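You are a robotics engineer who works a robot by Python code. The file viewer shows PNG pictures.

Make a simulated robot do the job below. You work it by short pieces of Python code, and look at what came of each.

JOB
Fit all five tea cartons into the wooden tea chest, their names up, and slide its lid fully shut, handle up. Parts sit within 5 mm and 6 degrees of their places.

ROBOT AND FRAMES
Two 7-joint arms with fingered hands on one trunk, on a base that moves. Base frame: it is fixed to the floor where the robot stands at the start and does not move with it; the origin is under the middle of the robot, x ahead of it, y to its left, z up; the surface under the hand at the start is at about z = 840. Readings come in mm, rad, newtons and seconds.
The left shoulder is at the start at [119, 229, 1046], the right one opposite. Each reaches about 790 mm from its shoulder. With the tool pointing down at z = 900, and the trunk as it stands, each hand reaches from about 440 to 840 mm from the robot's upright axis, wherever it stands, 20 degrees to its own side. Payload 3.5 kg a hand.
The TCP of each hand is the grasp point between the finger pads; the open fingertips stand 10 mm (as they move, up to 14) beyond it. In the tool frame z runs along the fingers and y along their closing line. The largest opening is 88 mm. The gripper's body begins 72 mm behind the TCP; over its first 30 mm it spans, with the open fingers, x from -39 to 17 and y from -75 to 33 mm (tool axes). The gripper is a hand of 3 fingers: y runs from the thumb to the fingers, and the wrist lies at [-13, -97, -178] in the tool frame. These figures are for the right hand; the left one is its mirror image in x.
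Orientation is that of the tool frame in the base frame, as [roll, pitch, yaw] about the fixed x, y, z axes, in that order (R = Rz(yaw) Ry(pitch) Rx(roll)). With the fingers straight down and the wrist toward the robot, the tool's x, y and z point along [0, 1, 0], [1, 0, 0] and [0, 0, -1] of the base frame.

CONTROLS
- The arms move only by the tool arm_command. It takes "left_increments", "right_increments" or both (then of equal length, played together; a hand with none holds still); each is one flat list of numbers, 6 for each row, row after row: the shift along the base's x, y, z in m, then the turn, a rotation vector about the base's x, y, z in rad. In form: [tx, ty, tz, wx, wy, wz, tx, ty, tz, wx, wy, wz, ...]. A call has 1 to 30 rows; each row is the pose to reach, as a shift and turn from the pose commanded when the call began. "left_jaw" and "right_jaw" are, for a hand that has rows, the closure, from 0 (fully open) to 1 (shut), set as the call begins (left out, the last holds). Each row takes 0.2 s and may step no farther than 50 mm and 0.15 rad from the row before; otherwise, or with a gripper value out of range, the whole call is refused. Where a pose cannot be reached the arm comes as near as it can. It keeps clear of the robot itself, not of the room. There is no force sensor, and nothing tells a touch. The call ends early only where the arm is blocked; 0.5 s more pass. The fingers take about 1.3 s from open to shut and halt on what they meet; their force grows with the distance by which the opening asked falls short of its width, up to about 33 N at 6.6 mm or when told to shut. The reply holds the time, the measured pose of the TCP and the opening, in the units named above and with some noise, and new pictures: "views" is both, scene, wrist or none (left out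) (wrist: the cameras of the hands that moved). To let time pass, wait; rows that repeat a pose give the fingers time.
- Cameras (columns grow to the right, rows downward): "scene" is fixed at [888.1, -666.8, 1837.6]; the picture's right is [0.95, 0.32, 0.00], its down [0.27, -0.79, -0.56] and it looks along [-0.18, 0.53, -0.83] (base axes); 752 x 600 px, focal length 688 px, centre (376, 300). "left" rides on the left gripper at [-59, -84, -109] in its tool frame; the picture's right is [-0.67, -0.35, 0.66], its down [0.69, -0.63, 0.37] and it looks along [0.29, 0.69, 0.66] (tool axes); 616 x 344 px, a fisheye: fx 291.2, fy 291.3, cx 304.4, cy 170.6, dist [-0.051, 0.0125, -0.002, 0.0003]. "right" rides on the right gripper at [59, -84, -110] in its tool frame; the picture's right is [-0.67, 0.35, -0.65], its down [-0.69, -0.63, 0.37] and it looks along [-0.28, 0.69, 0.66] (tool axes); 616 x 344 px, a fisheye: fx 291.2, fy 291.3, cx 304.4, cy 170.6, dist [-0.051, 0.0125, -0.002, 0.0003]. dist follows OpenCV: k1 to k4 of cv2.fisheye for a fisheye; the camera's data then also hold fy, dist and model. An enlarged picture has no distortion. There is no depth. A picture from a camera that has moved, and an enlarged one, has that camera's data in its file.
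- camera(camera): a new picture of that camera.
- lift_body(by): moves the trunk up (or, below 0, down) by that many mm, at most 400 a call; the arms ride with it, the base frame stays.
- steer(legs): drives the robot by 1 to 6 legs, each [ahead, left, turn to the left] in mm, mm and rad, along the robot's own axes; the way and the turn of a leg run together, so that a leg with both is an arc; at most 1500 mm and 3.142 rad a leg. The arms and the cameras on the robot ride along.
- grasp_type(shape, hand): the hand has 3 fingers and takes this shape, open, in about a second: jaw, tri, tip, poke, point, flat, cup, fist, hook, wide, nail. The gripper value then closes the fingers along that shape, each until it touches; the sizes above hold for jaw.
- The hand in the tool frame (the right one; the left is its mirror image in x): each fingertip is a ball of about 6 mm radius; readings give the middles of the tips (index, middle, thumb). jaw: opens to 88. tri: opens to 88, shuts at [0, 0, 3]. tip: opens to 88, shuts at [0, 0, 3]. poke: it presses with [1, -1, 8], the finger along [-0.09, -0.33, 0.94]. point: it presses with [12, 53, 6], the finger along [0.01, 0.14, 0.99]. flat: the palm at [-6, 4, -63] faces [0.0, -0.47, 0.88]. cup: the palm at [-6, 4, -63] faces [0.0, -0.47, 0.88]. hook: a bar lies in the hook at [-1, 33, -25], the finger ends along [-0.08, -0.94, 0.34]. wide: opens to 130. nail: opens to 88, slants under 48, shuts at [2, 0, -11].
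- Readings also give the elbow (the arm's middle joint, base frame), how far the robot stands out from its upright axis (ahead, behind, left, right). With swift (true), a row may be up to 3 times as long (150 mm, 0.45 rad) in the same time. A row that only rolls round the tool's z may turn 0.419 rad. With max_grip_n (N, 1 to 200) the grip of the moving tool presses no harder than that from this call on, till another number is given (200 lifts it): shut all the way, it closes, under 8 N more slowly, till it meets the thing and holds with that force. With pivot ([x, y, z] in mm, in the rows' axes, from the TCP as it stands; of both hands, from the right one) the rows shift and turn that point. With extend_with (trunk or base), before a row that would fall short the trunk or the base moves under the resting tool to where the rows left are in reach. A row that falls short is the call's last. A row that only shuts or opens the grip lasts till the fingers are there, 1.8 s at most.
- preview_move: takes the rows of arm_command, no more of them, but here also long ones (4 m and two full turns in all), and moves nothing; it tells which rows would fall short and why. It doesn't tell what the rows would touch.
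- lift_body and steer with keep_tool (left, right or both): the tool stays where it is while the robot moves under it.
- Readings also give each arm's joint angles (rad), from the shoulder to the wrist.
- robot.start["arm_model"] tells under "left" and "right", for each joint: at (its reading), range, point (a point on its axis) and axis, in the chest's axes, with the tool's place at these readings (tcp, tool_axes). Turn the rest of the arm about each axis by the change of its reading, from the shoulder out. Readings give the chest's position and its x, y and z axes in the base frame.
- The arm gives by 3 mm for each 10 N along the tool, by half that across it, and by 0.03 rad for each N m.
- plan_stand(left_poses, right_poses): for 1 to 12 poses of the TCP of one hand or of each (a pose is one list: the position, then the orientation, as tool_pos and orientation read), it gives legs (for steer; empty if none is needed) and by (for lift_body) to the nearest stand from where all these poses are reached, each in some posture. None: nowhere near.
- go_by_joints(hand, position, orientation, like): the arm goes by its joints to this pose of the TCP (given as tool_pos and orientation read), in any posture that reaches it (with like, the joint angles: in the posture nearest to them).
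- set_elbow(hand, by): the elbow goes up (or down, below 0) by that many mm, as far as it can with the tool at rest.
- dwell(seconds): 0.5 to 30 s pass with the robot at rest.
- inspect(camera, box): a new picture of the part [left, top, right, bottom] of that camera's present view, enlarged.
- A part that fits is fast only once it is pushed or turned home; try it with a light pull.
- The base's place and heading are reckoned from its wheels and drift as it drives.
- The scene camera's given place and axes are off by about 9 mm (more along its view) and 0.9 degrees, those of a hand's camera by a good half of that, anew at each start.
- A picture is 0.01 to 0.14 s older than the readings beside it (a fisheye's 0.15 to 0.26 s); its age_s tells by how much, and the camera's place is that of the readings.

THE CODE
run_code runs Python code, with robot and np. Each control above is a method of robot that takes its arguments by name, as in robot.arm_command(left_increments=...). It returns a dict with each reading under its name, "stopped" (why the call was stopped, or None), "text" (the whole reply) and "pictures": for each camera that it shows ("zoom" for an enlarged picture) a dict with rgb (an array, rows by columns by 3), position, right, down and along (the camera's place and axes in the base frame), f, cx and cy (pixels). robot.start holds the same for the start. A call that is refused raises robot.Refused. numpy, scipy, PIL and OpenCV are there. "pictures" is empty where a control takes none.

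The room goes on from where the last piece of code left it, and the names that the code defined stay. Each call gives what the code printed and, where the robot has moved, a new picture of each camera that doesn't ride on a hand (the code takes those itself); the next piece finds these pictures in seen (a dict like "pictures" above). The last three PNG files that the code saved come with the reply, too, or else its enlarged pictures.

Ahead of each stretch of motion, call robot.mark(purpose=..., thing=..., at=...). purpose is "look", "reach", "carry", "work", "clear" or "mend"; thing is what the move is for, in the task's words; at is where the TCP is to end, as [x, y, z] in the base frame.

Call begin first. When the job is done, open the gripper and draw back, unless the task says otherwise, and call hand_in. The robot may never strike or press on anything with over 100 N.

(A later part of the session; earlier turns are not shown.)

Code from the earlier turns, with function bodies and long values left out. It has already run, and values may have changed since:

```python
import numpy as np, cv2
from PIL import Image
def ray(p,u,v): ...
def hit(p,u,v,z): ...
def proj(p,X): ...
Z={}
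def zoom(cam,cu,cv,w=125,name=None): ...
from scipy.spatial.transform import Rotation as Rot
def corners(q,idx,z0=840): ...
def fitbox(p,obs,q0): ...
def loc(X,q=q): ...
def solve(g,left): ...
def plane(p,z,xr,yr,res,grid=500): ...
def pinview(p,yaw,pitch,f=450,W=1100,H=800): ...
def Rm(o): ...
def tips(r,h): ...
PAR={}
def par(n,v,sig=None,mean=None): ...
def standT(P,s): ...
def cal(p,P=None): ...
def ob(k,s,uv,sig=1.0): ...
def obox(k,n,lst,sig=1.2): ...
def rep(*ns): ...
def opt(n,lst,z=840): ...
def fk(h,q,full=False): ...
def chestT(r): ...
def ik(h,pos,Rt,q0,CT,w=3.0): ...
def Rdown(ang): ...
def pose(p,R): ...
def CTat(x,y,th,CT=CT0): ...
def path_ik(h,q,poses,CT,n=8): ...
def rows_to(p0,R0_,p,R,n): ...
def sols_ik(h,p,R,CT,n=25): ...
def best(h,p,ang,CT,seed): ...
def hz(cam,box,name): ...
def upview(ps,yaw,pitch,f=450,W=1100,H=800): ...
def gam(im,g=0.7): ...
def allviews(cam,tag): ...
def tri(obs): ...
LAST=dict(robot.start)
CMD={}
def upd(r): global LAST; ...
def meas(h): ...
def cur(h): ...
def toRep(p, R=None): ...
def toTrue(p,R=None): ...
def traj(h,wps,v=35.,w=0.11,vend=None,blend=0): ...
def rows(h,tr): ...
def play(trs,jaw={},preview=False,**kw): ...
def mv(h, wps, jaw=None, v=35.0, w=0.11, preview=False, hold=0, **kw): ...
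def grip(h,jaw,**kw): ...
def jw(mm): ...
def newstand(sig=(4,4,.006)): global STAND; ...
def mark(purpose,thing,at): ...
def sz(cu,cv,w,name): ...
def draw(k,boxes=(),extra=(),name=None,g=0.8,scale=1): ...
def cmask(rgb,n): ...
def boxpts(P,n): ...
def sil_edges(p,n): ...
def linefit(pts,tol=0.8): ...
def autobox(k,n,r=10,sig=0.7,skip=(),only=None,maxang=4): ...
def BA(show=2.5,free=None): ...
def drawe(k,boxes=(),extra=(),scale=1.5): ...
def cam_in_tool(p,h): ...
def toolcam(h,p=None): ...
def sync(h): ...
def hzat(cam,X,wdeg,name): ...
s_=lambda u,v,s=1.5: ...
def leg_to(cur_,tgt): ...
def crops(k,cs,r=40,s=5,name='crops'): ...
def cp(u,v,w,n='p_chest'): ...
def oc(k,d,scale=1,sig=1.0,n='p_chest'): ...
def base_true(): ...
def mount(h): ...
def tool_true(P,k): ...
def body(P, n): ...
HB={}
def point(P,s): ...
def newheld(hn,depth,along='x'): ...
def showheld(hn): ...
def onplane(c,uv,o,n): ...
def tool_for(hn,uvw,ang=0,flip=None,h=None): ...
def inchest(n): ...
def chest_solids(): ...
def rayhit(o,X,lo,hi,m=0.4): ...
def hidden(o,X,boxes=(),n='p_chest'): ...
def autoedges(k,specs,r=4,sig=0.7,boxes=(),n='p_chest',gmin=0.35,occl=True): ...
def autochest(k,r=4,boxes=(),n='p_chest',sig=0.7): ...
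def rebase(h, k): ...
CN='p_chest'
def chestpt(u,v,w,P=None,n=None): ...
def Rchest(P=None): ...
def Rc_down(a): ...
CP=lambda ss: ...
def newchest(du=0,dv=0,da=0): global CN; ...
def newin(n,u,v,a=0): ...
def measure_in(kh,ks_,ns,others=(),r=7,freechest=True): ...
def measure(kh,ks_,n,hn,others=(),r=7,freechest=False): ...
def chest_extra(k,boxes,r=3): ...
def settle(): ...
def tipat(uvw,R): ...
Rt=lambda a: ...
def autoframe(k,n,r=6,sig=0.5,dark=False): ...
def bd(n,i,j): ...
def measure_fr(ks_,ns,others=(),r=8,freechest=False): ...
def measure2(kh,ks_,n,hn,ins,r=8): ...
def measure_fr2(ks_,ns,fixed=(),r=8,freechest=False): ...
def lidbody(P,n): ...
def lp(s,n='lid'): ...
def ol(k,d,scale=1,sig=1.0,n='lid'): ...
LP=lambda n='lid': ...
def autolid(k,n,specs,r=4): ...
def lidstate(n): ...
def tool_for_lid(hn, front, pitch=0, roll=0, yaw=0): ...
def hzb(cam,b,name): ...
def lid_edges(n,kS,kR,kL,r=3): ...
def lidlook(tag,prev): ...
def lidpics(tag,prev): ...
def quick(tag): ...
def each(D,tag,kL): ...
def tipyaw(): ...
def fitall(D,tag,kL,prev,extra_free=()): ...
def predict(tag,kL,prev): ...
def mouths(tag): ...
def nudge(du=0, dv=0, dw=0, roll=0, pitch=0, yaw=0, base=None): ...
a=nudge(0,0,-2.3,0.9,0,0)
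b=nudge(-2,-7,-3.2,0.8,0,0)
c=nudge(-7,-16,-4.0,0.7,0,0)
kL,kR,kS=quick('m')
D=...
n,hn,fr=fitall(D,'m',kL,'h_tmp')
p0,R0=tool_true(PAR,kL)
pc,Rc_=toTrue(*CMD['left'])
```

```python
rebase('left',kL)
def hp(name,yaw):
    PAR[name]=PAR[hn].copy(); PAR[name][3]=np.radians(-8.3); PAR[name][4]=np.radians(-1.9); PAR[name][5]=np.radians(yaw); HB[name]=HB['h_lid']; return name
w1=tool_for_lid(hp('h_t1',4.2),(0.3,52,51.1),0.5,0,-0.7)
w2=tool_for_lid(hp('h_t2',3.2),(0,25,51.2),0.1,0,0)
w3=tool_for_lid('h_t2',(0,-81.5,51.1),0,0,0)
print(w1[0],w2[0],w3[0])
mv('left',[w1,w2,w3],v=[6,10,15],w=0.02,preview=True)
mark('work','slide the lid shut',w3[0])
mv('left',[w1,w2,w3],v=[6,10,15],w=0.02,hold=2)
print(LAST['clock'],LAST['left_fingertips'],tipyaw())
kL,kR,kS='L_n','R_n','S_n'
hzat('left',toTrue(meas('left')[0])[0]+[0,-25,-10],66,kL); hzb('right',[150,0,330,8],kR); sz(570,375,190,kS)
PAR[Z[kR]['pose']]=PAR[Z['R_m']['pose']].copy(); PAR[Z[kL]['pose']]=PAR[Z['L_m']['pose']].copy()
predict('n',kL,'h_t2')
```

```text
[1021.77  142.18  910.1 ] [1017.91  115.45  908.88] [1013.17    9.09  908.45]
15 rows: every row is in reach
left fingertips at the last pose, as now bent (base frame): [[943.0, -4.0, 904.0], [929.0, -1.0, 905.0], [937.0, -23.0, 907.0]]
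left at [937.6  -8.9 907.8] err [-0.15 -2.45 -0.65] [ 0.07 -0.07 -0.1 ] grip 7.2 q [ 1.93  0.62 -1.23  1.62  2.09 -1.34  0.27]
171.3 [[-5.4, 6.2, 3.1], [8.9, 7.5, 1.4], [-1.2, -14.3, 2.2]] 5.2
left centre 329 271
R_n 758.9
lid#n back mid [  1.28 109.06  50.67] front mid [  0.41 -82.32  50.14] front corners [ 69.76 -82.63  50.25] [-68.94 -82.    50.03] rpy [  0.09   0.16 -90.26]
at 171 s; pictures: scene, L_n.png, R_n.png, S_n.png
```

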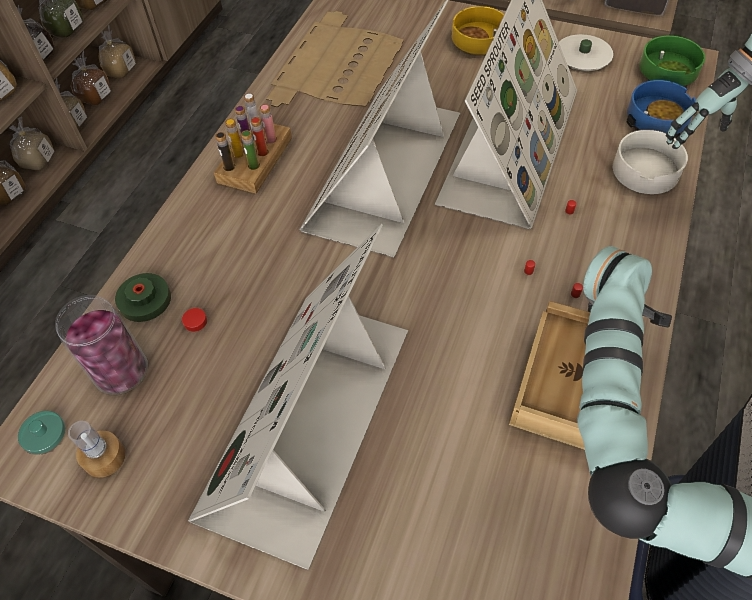

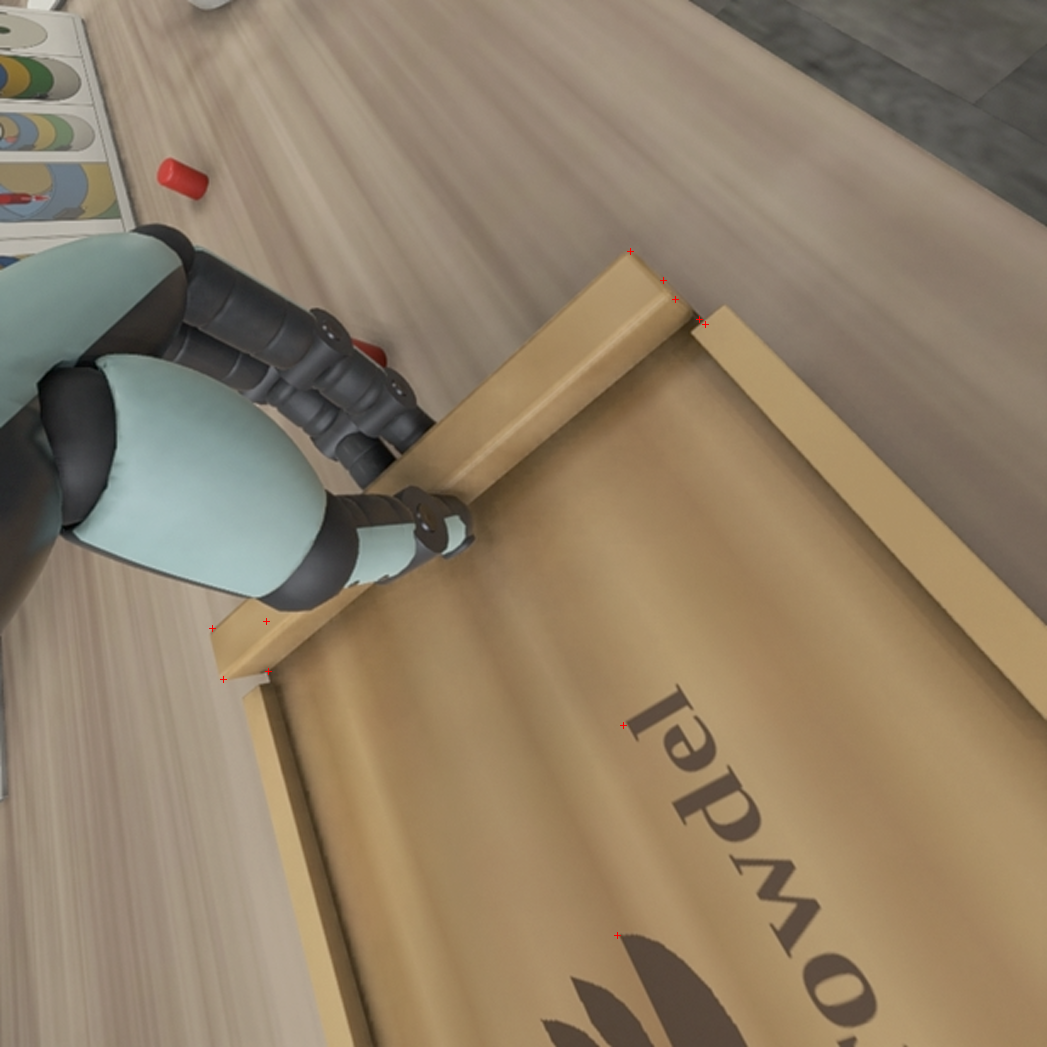

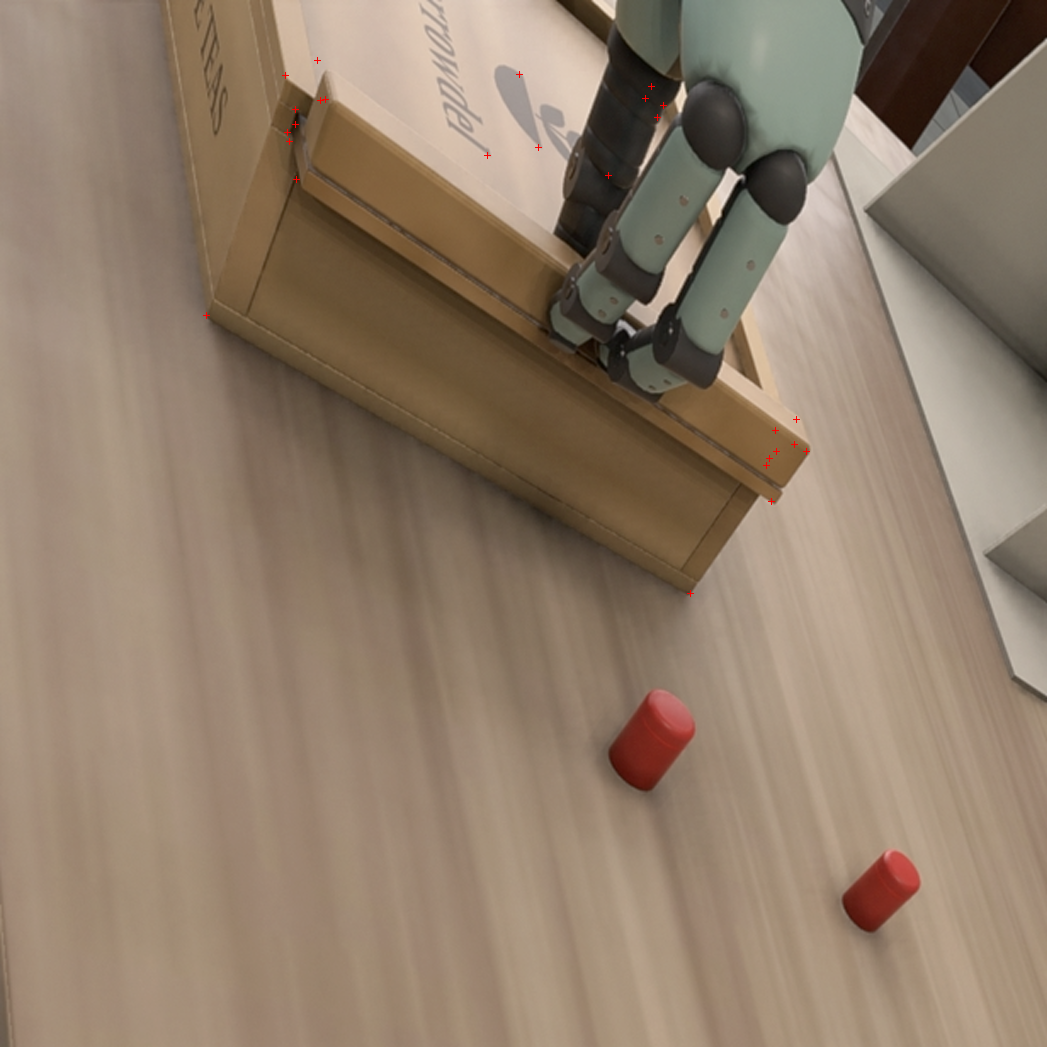

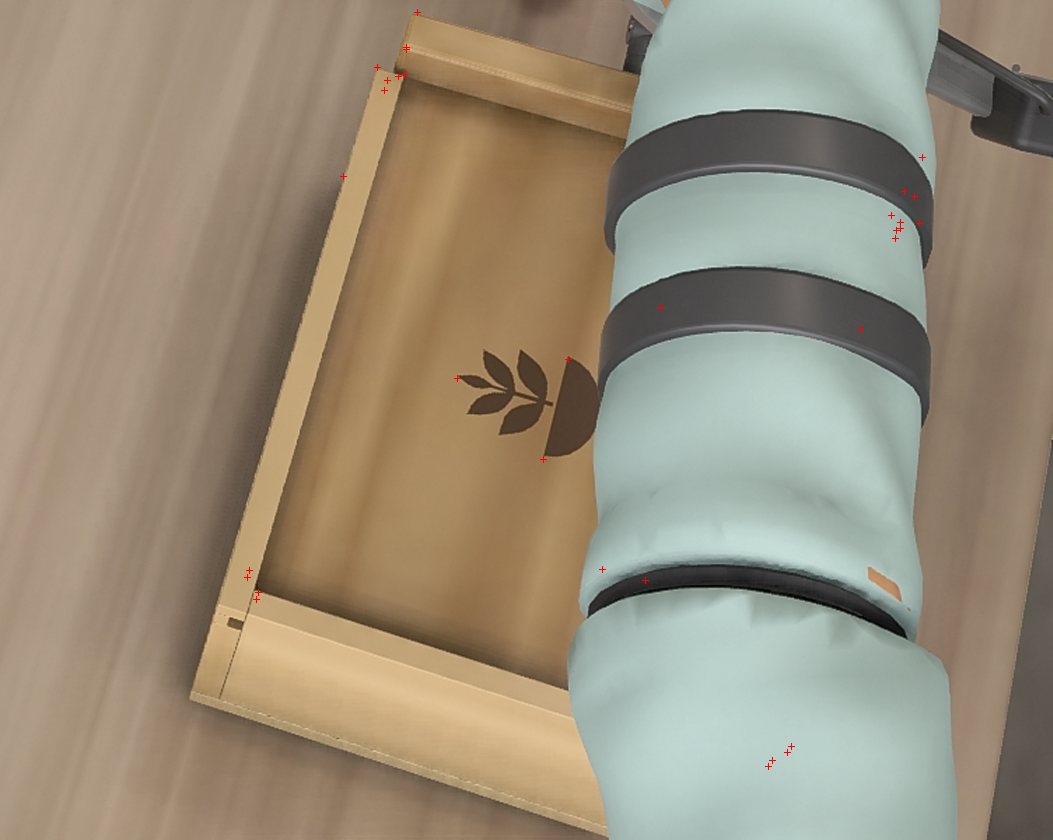

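```python
D={kS:({'A':(569,359),'B':(544,455),'C':(459,376),'0,-W,bh':(414,14)},1.4),
kL:({'D':(627,725),'A':(621,936),'0,W,bh':(631,253),'bt,W,T':(695,317),'bt,-W,bh':(222,681),'0,-W,bh':(210,633),'bt,-W,T':(267,673)},1.7),
kR:({'D':(487,156),'A':(538,149),'0,W,0':(301,187),'bt,W,bh':(326,70),'0,-W,0':(775,505),'0,-W,bh':(810,449)},1.7)}
oc(kR,{'W,L,0':(209,314),'W,L,H':(284,76),'-W,L,0':(691,592)},1.7,1.5,n=CN)
oc(kL,{'W,L,H':(725,305),'ui,L,H':(691,332),'-W,L,H':(243,699),'-ui,L,H':(259,686)},1.7,1.5,n=CN)
n,hn,fr=fitall(D,'n',kL,'h_t2')
p0,R0=tool_true(PAR,kL); pc,Rc_=toTrue(*CMD['left']); print('cmd-fit',Rchest().T@(pc-p0),np.degrees(Rot.from_matrix(Rc_@R0.T).as_rotvec()))
hzat('left',chestpt(73,92,58),16,'Lz_n'); draw('Lz_n',scale=1.3)
hzat('left',chestpt(-73,92,58),16,'Ly_n'); draw('Ly_n',scale=1.3)
```

```text
rms 0.58 n 24
rms 0.58 n 24
h_lid_n [ 2.87  4.3  16.95] [-8.03 -1.77  2.58] +- [0.29 0.21 0.51] [0.37 0.31 0.18]
lid#n back mid [  0.08 109.45  50.73] front mid [  1.5  -81.93  50.84] front corners [ 70.85 -81.41  50.64] [-67.84 -82.44  51.03] rpy [ -0.16  -0.03 -89.57]
[array([-0.77,  1.64, -0.09]), array([-0.35,  0.24,  0.18])]
cmd-fit [-0.2   0.36  0.27] [-0.23  0.02  0.19]
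left centre 420 168
left centre 240 311
at 171 s; pictures: Lz_n.png, Ly_n.png
```

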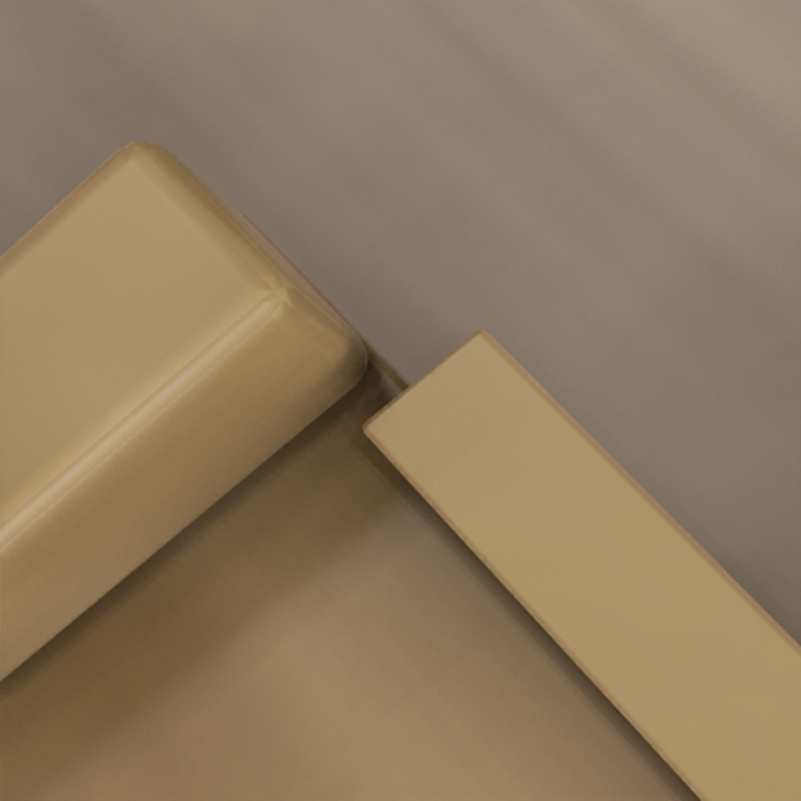

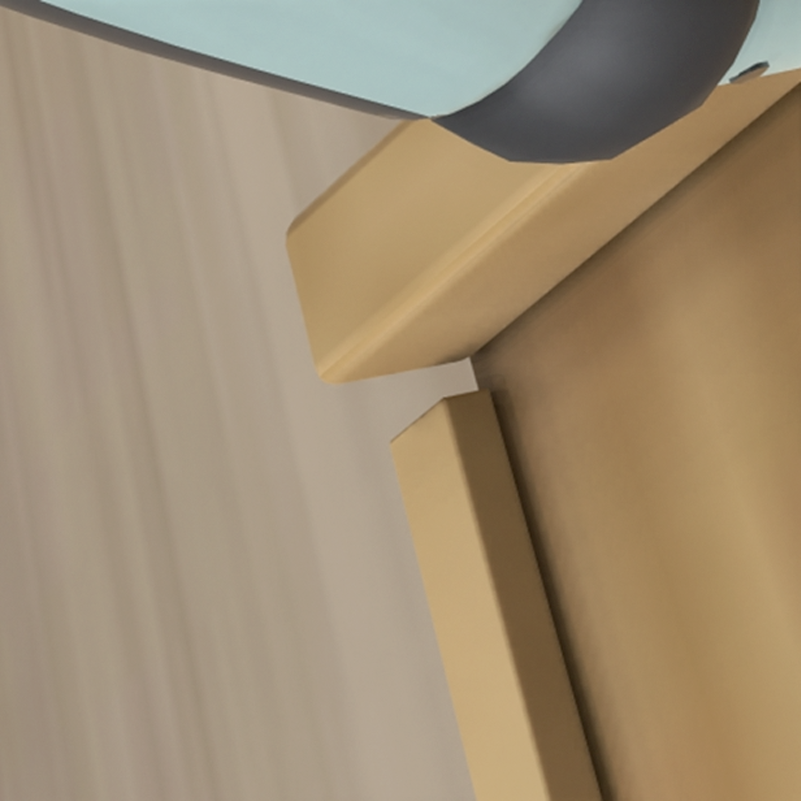

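```python
a=nudge(0,-5.3,0)
mark('work','press the lid home',a[0])
mv('left',[a],v=2,hold=2)
print(LAST['clock'],LAST['left_fingertips'],tipyaw())
kL,kR,kS='L_o','R_o','S_o'
hzat('left',toTrue(meas('left')[0])[0]+[0,-25,-10],66,kL); hzb('right',[150,0,330,8],kR); sz(570,375,190,kS)
PAR[Z[kR]['pose']]=PAR[Z['R_n']['pose']].copy(); PAR[Z[kL]['pose']]=PAR[Z['L_n']['pose']].copy()
predict('o',kL,hn)
hzat('left',chestpt(-73,92,58),16,'Ly_o'); draw('Ly_o',scale=1.3)
```

```text
left at [936.8 -12.7 908.3] err [-0.35 -0.98 -0.15] [ 0.07 -0.07 -0.1 ] grip 7.4 q [ 1.92  0.63 -1.23  1.63  2.09 -1.34  0.27]
172.5 [[-4.8, 6.9, 2.9], [9.3, 8.0, 1.5], [-1.2, -14.3, 2.2]] 4.5
left centre 328 270
R_o 758.9
lid#o back mid [ -0.16 104.92  50.68] front mid [  0.76 -86.46  50.99] front corners [ 70.11 -86.13  50.78] [-68.59 -86.8   51.2 ] rpy [ -0.18  -0.09 -89.72]
left centre 238 305
at 173 s; pictures: scene, R_o.png, S_o.png, Ly_o.png
```

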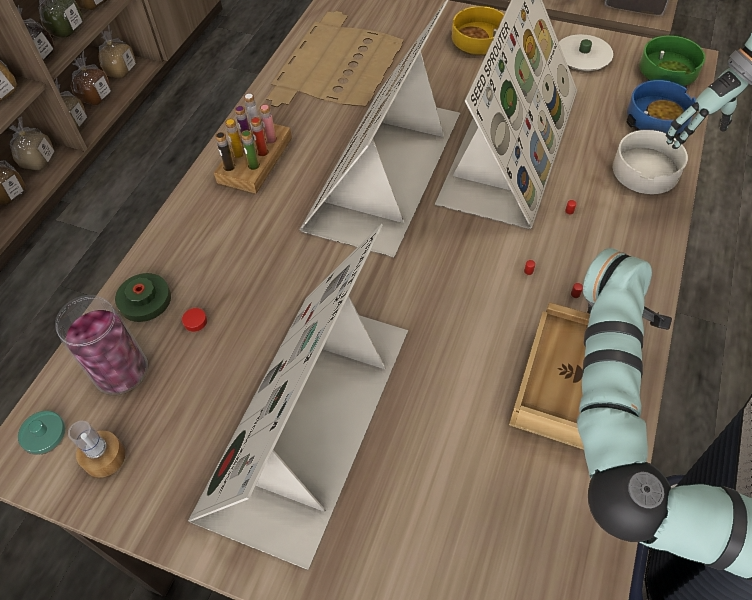

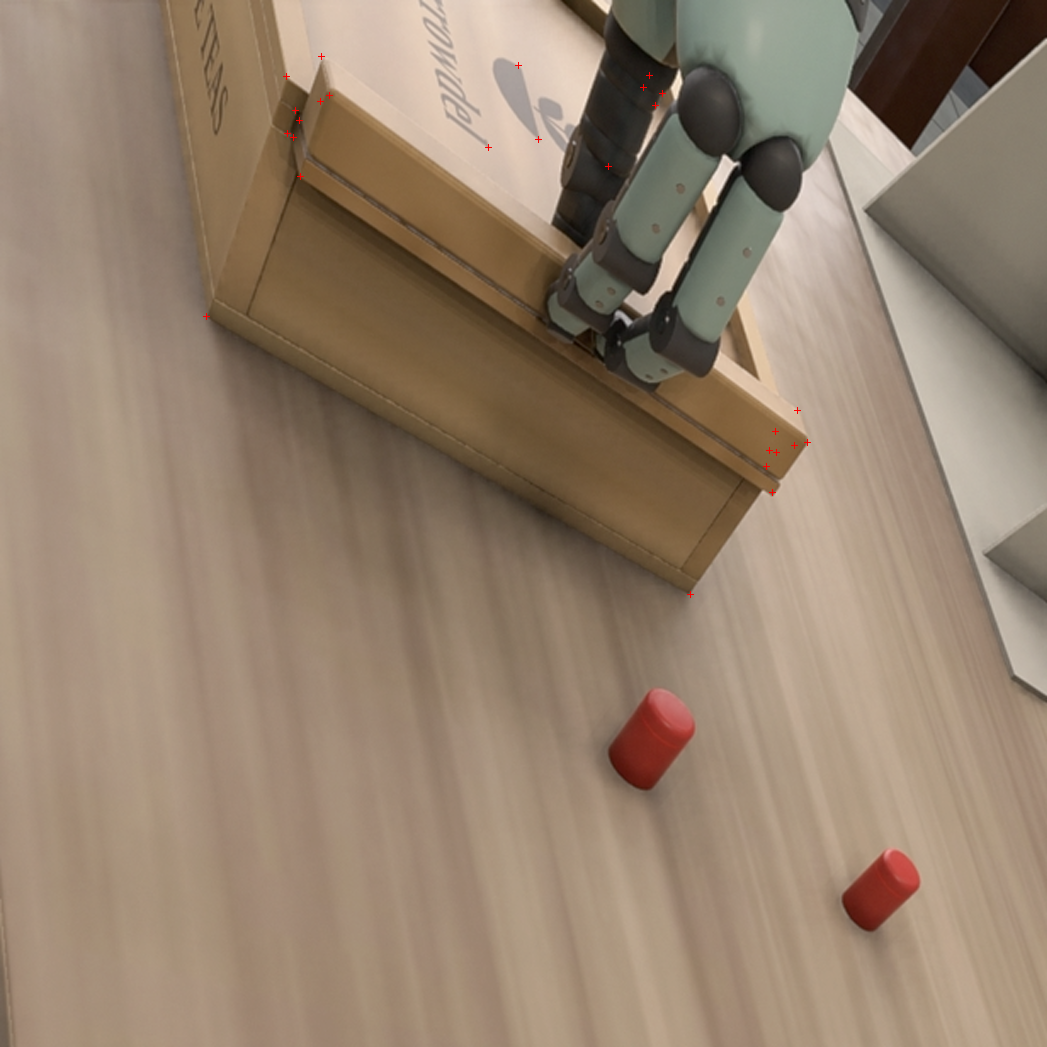

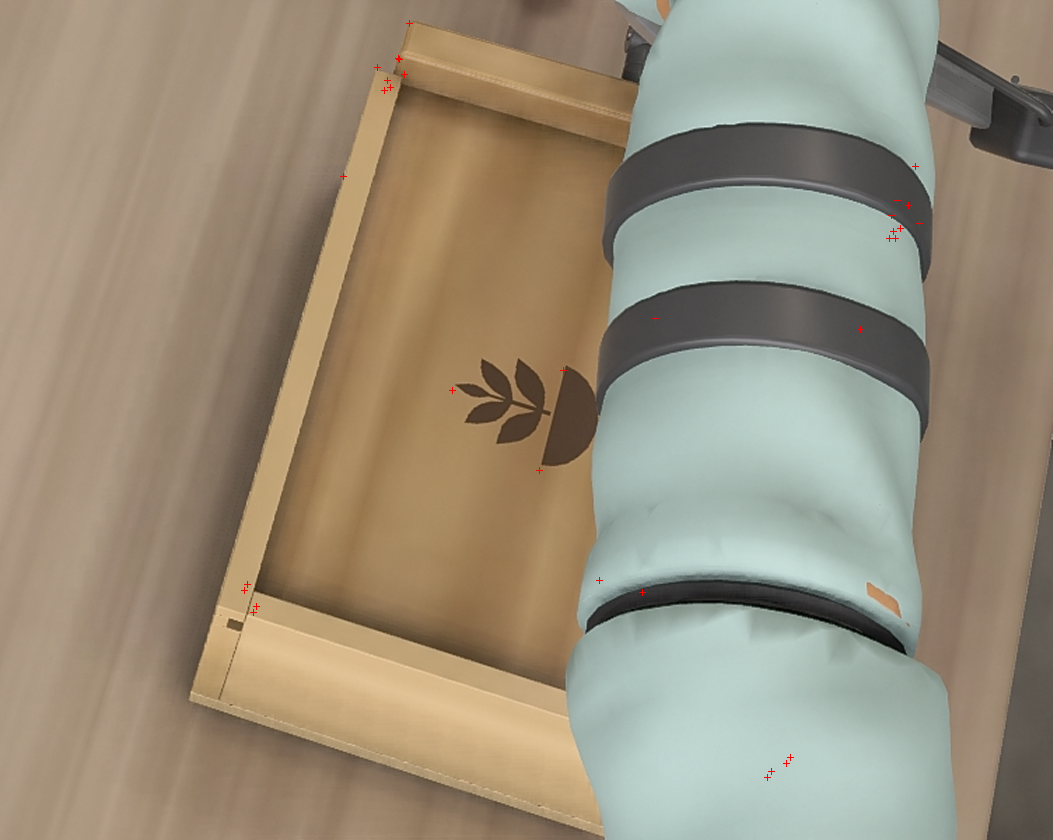

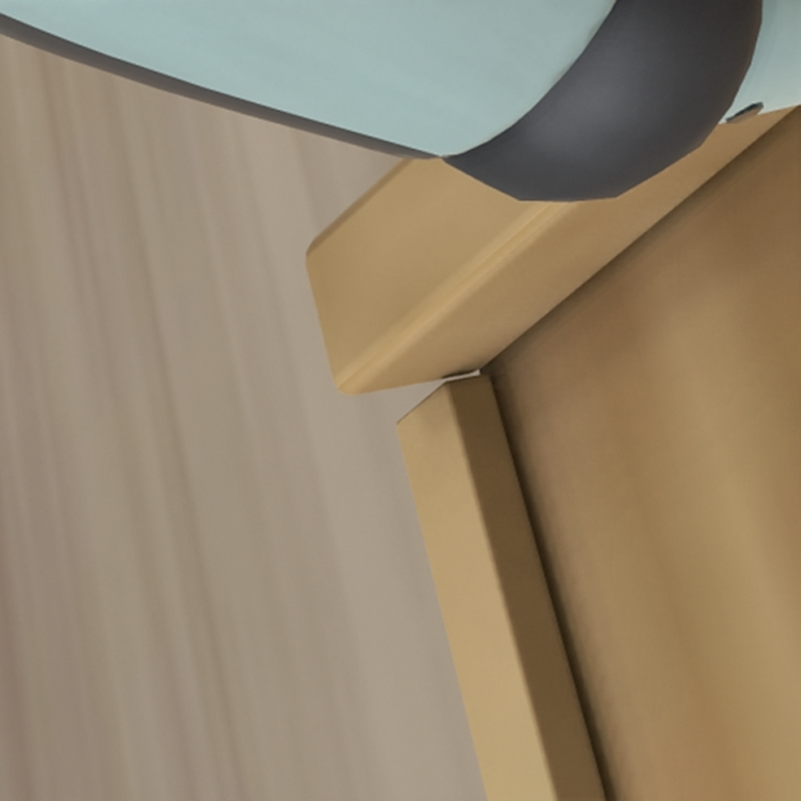

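```python
def shift(k1,k2,box):
    a=cv2.cvtColor(Z[k1]['rgb'],cv2.COLOR_RGB2GRAY).astype(np.float32)[box[1]:box[3],box[0]:box[2]]; b=cv2.cvtColor(Z[k2]['rgb'],cv2.COLOR_RGB2GRAY).astype(np.float32)[box[1]:box[3],box[0]:box[2]]
    W=np.eye(2,3,dtype=np.float32); cc,W=cv2.findTransformECC(a,b,W,cv2.MOTION_TRANSLATION); return W[:,2]*1180/Z[k1]['f']
print('chest shift mm',shift('S_n','S_o',(120,440,230,530)),'lid shift mm',shift('S_n','S_o',(315,235,420,345)))
p,R=toTrue(*cur('left'))
a=(p+[0,0,1.5],R); b=(p+[3,0,45],R); c=(np.array([1130,10,1030.]),Rdown(90))
print(np.degrees(Rot.from_matrix(c[1]@R.T).as_rotvec()), jw(34))
mv('left',[a,b,c],v=[0.5,20,35],preview=True)
```

```text
chest shift mm [-0.17  0.38] lid shift mm [-0.73  2.76]
[ 8.25 -2.08 -0.65] 0.6136363636363636
11 rows: every row is in reach
left fingertips at the last pose, as now bent (base frame): [[1060.0, -8.0, 1026.0], [1046.0, -7.0, 1027.0], [1054.0, -29.0, 1026.0]]
at 173 s; pictures: scene
```

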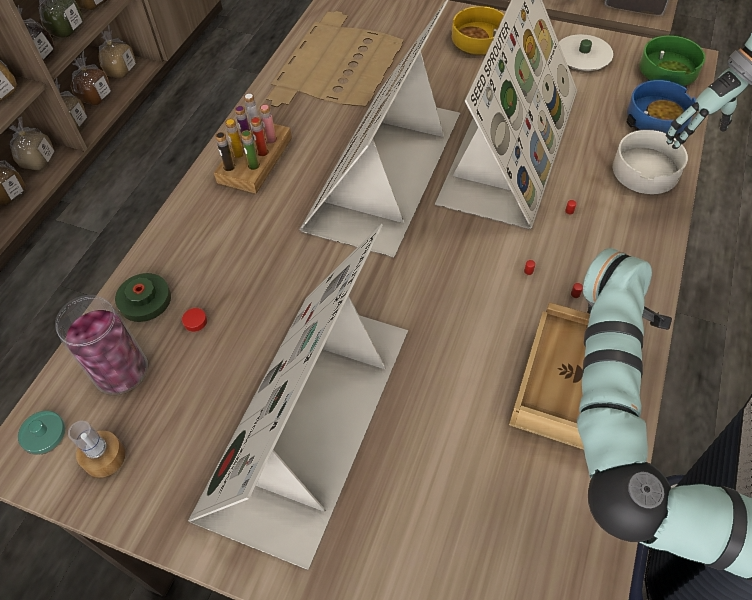

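```python
c=(np.array([1130,10,1030.]),R)
mark('clear','lid handle',c[0])
mv('left',[a,b,c],jaw=0.0,v=[0.55,20,35],hold=1)
kR,kS='R_p','S_p'
hzb('right',[150,0,330,8],kR); sz(570,375,190,kS)
print('chest shift mm',shift('S_o','S_p',(120,440,230,530)),'lid shift mm',shift('S_o','S_p',(315,235,420,345)))
draw(kR,scale=1.5); draw(kS,scale=1.5)
```

```text
left at [1055.3  -15.2 1030.2] err [ 0.93 -1.75  0.2 ] [-0.07  0.46 -0.03] grip 81.8 q [ 2.24  0.7  -1.16  1.85  2.32 -1.42  0.62]
R_p 758.9
chest shift mm [ 0.08 -0.19] lid shift mm [ 0.12 -0.04]
at 180 s; pictures: scene, R_p.png, S_p.png
```

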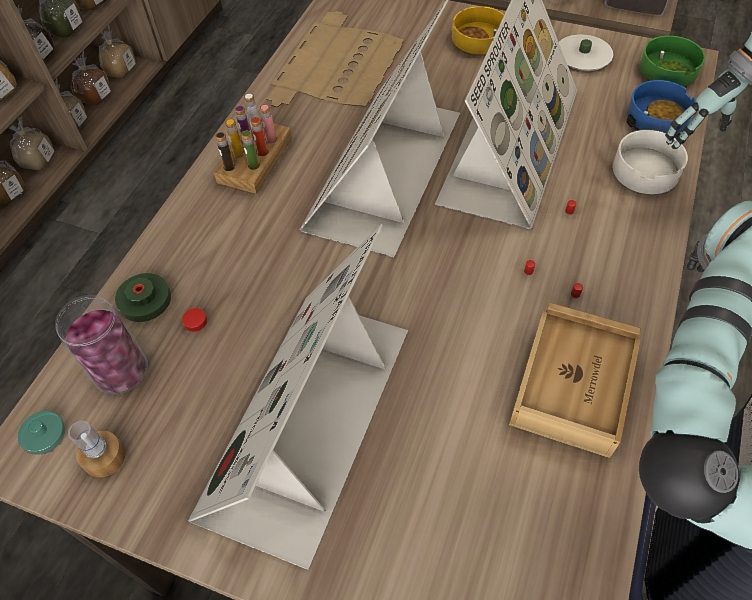

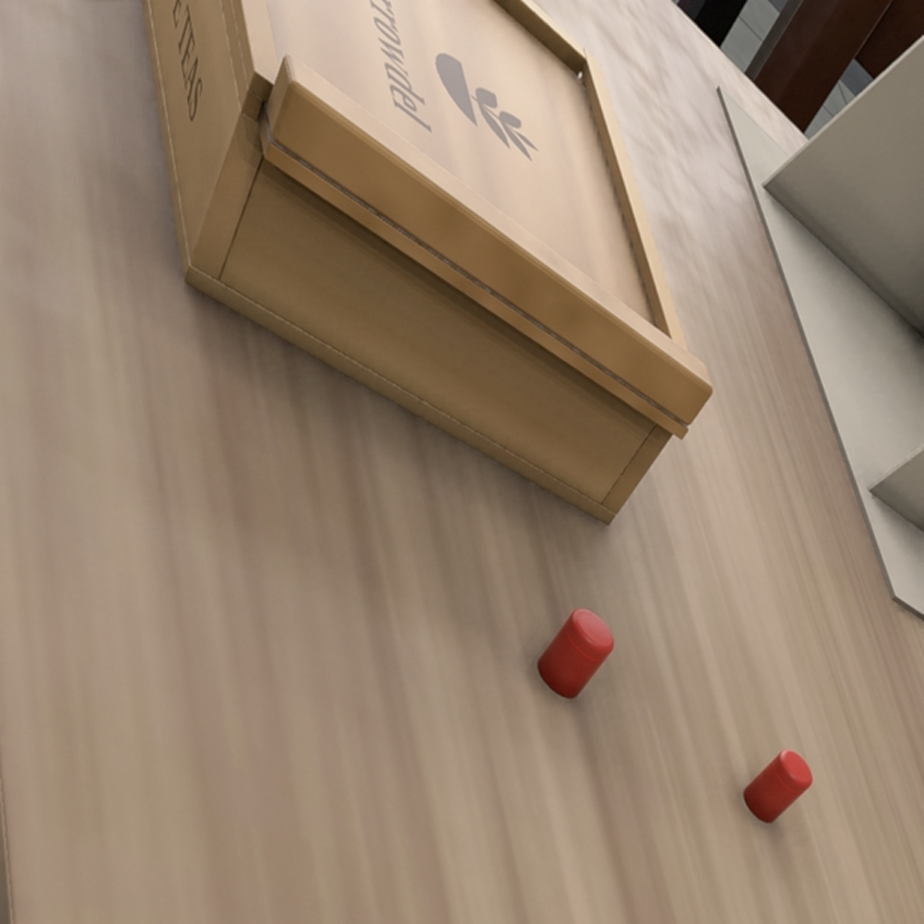

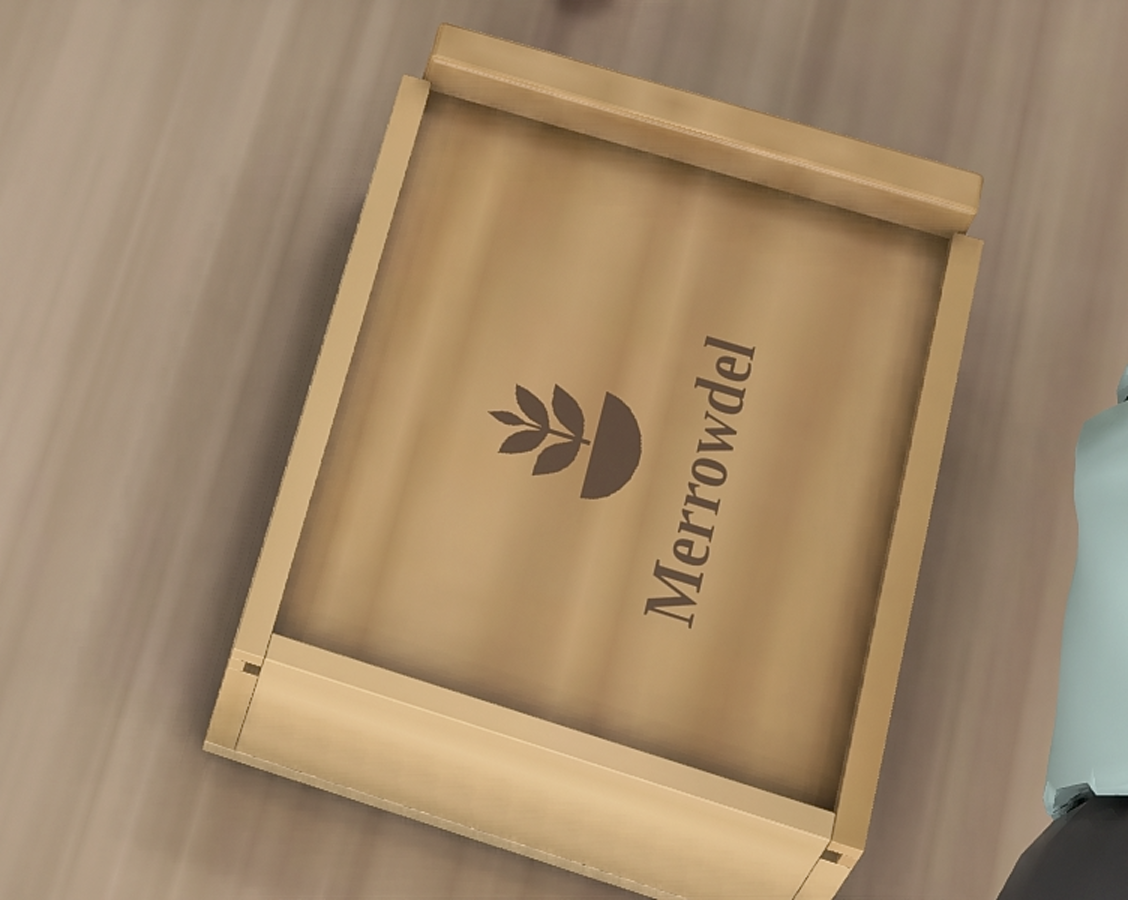

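```python
s0=robot.start['pictures']['scene']['rgb']; s1=robot.camera(camera='scene')['pictures']['scene']['rgb']
d=np.clip(np.abs(cv2.GaussianBlur(s0,(0,0),1).astype(int)-cv2.GaussianBlur(s1,(0,0),1).astype(int)).max(2)*4,0,255).astype(np.uint8)
Image.fromarray(np.hstack([s0,np.dstack([d]*3)])).save('diff.png')
crops('R_p',[(365,40)],r=40,s=10,name='crops')
r=robot.camera(camera='left'); Image.fromarray(cv2.resize(gam(r['pictures']['left']['rgb'],0.8),None,fx=1.6,fy=1.6)).save('l.png')
print(PAR['p_chest'],PAR[CN])
```

```text
crop origin 325 0 scale 10
[1004.02 -107.36   -0.06] [1004.88  -98.74   -0.04]
at 183 s; pictures: diff.png, crops.png, l.png
```

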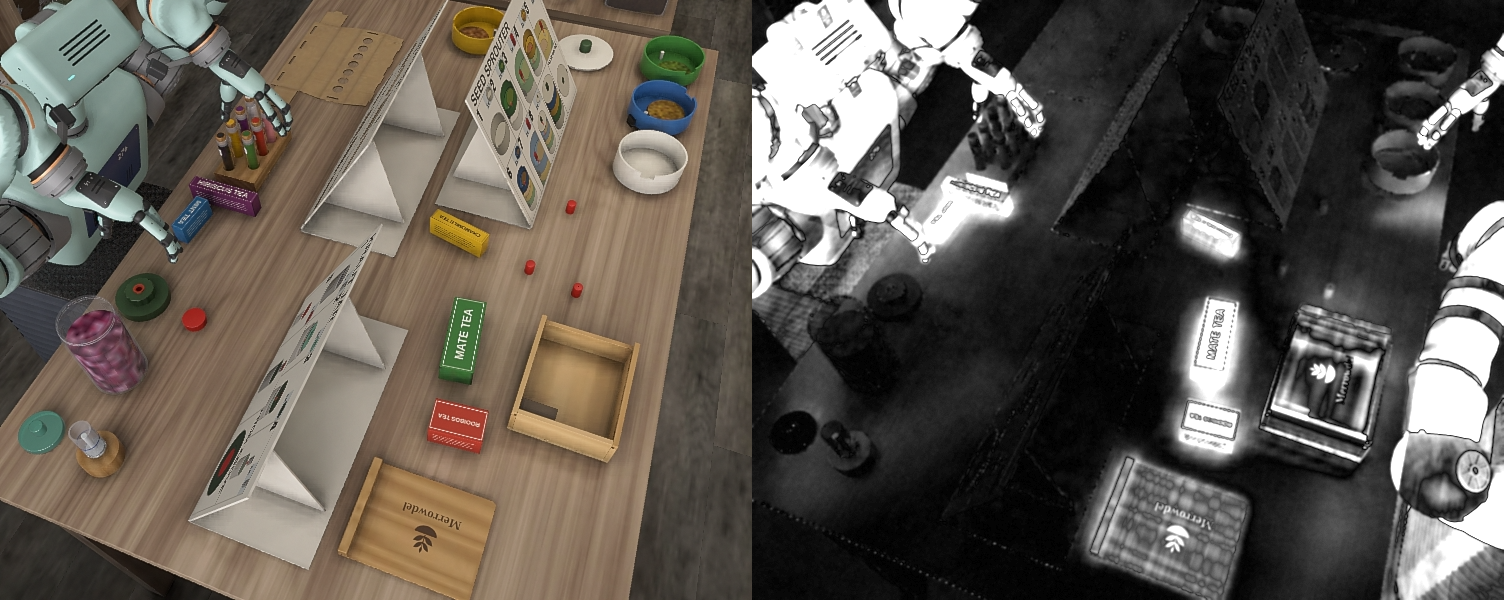

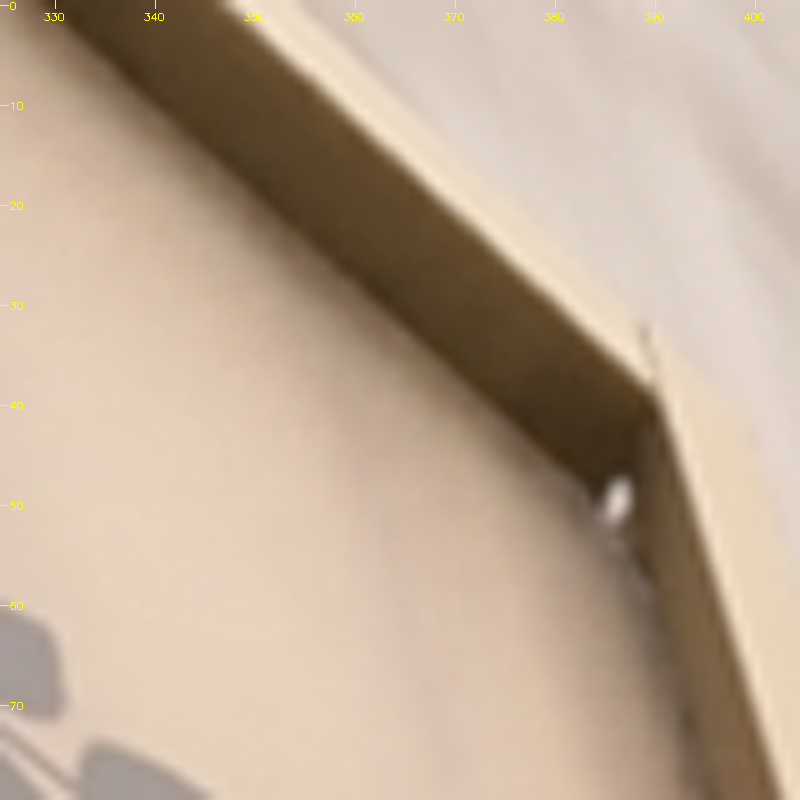

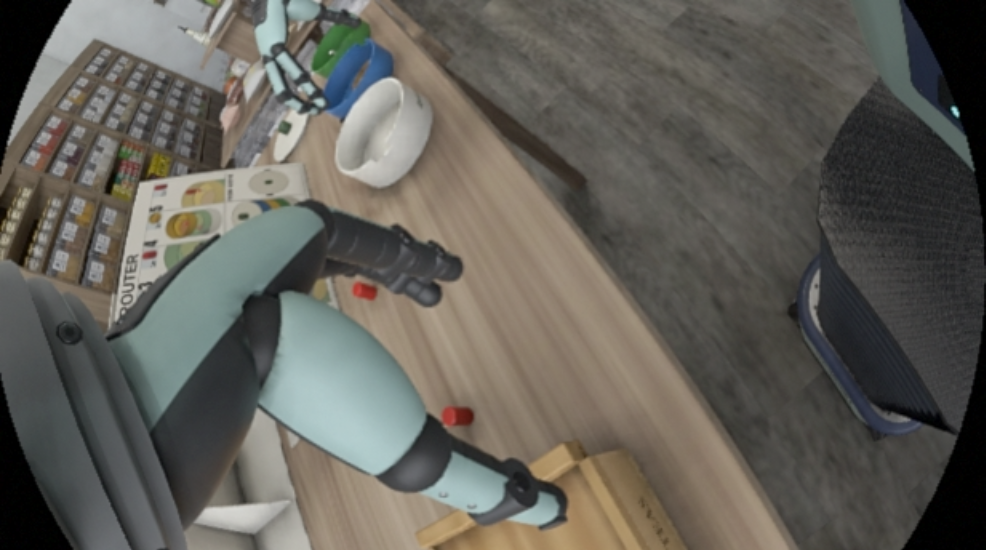

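Request:
hand_in()

```text
Handed in.
```

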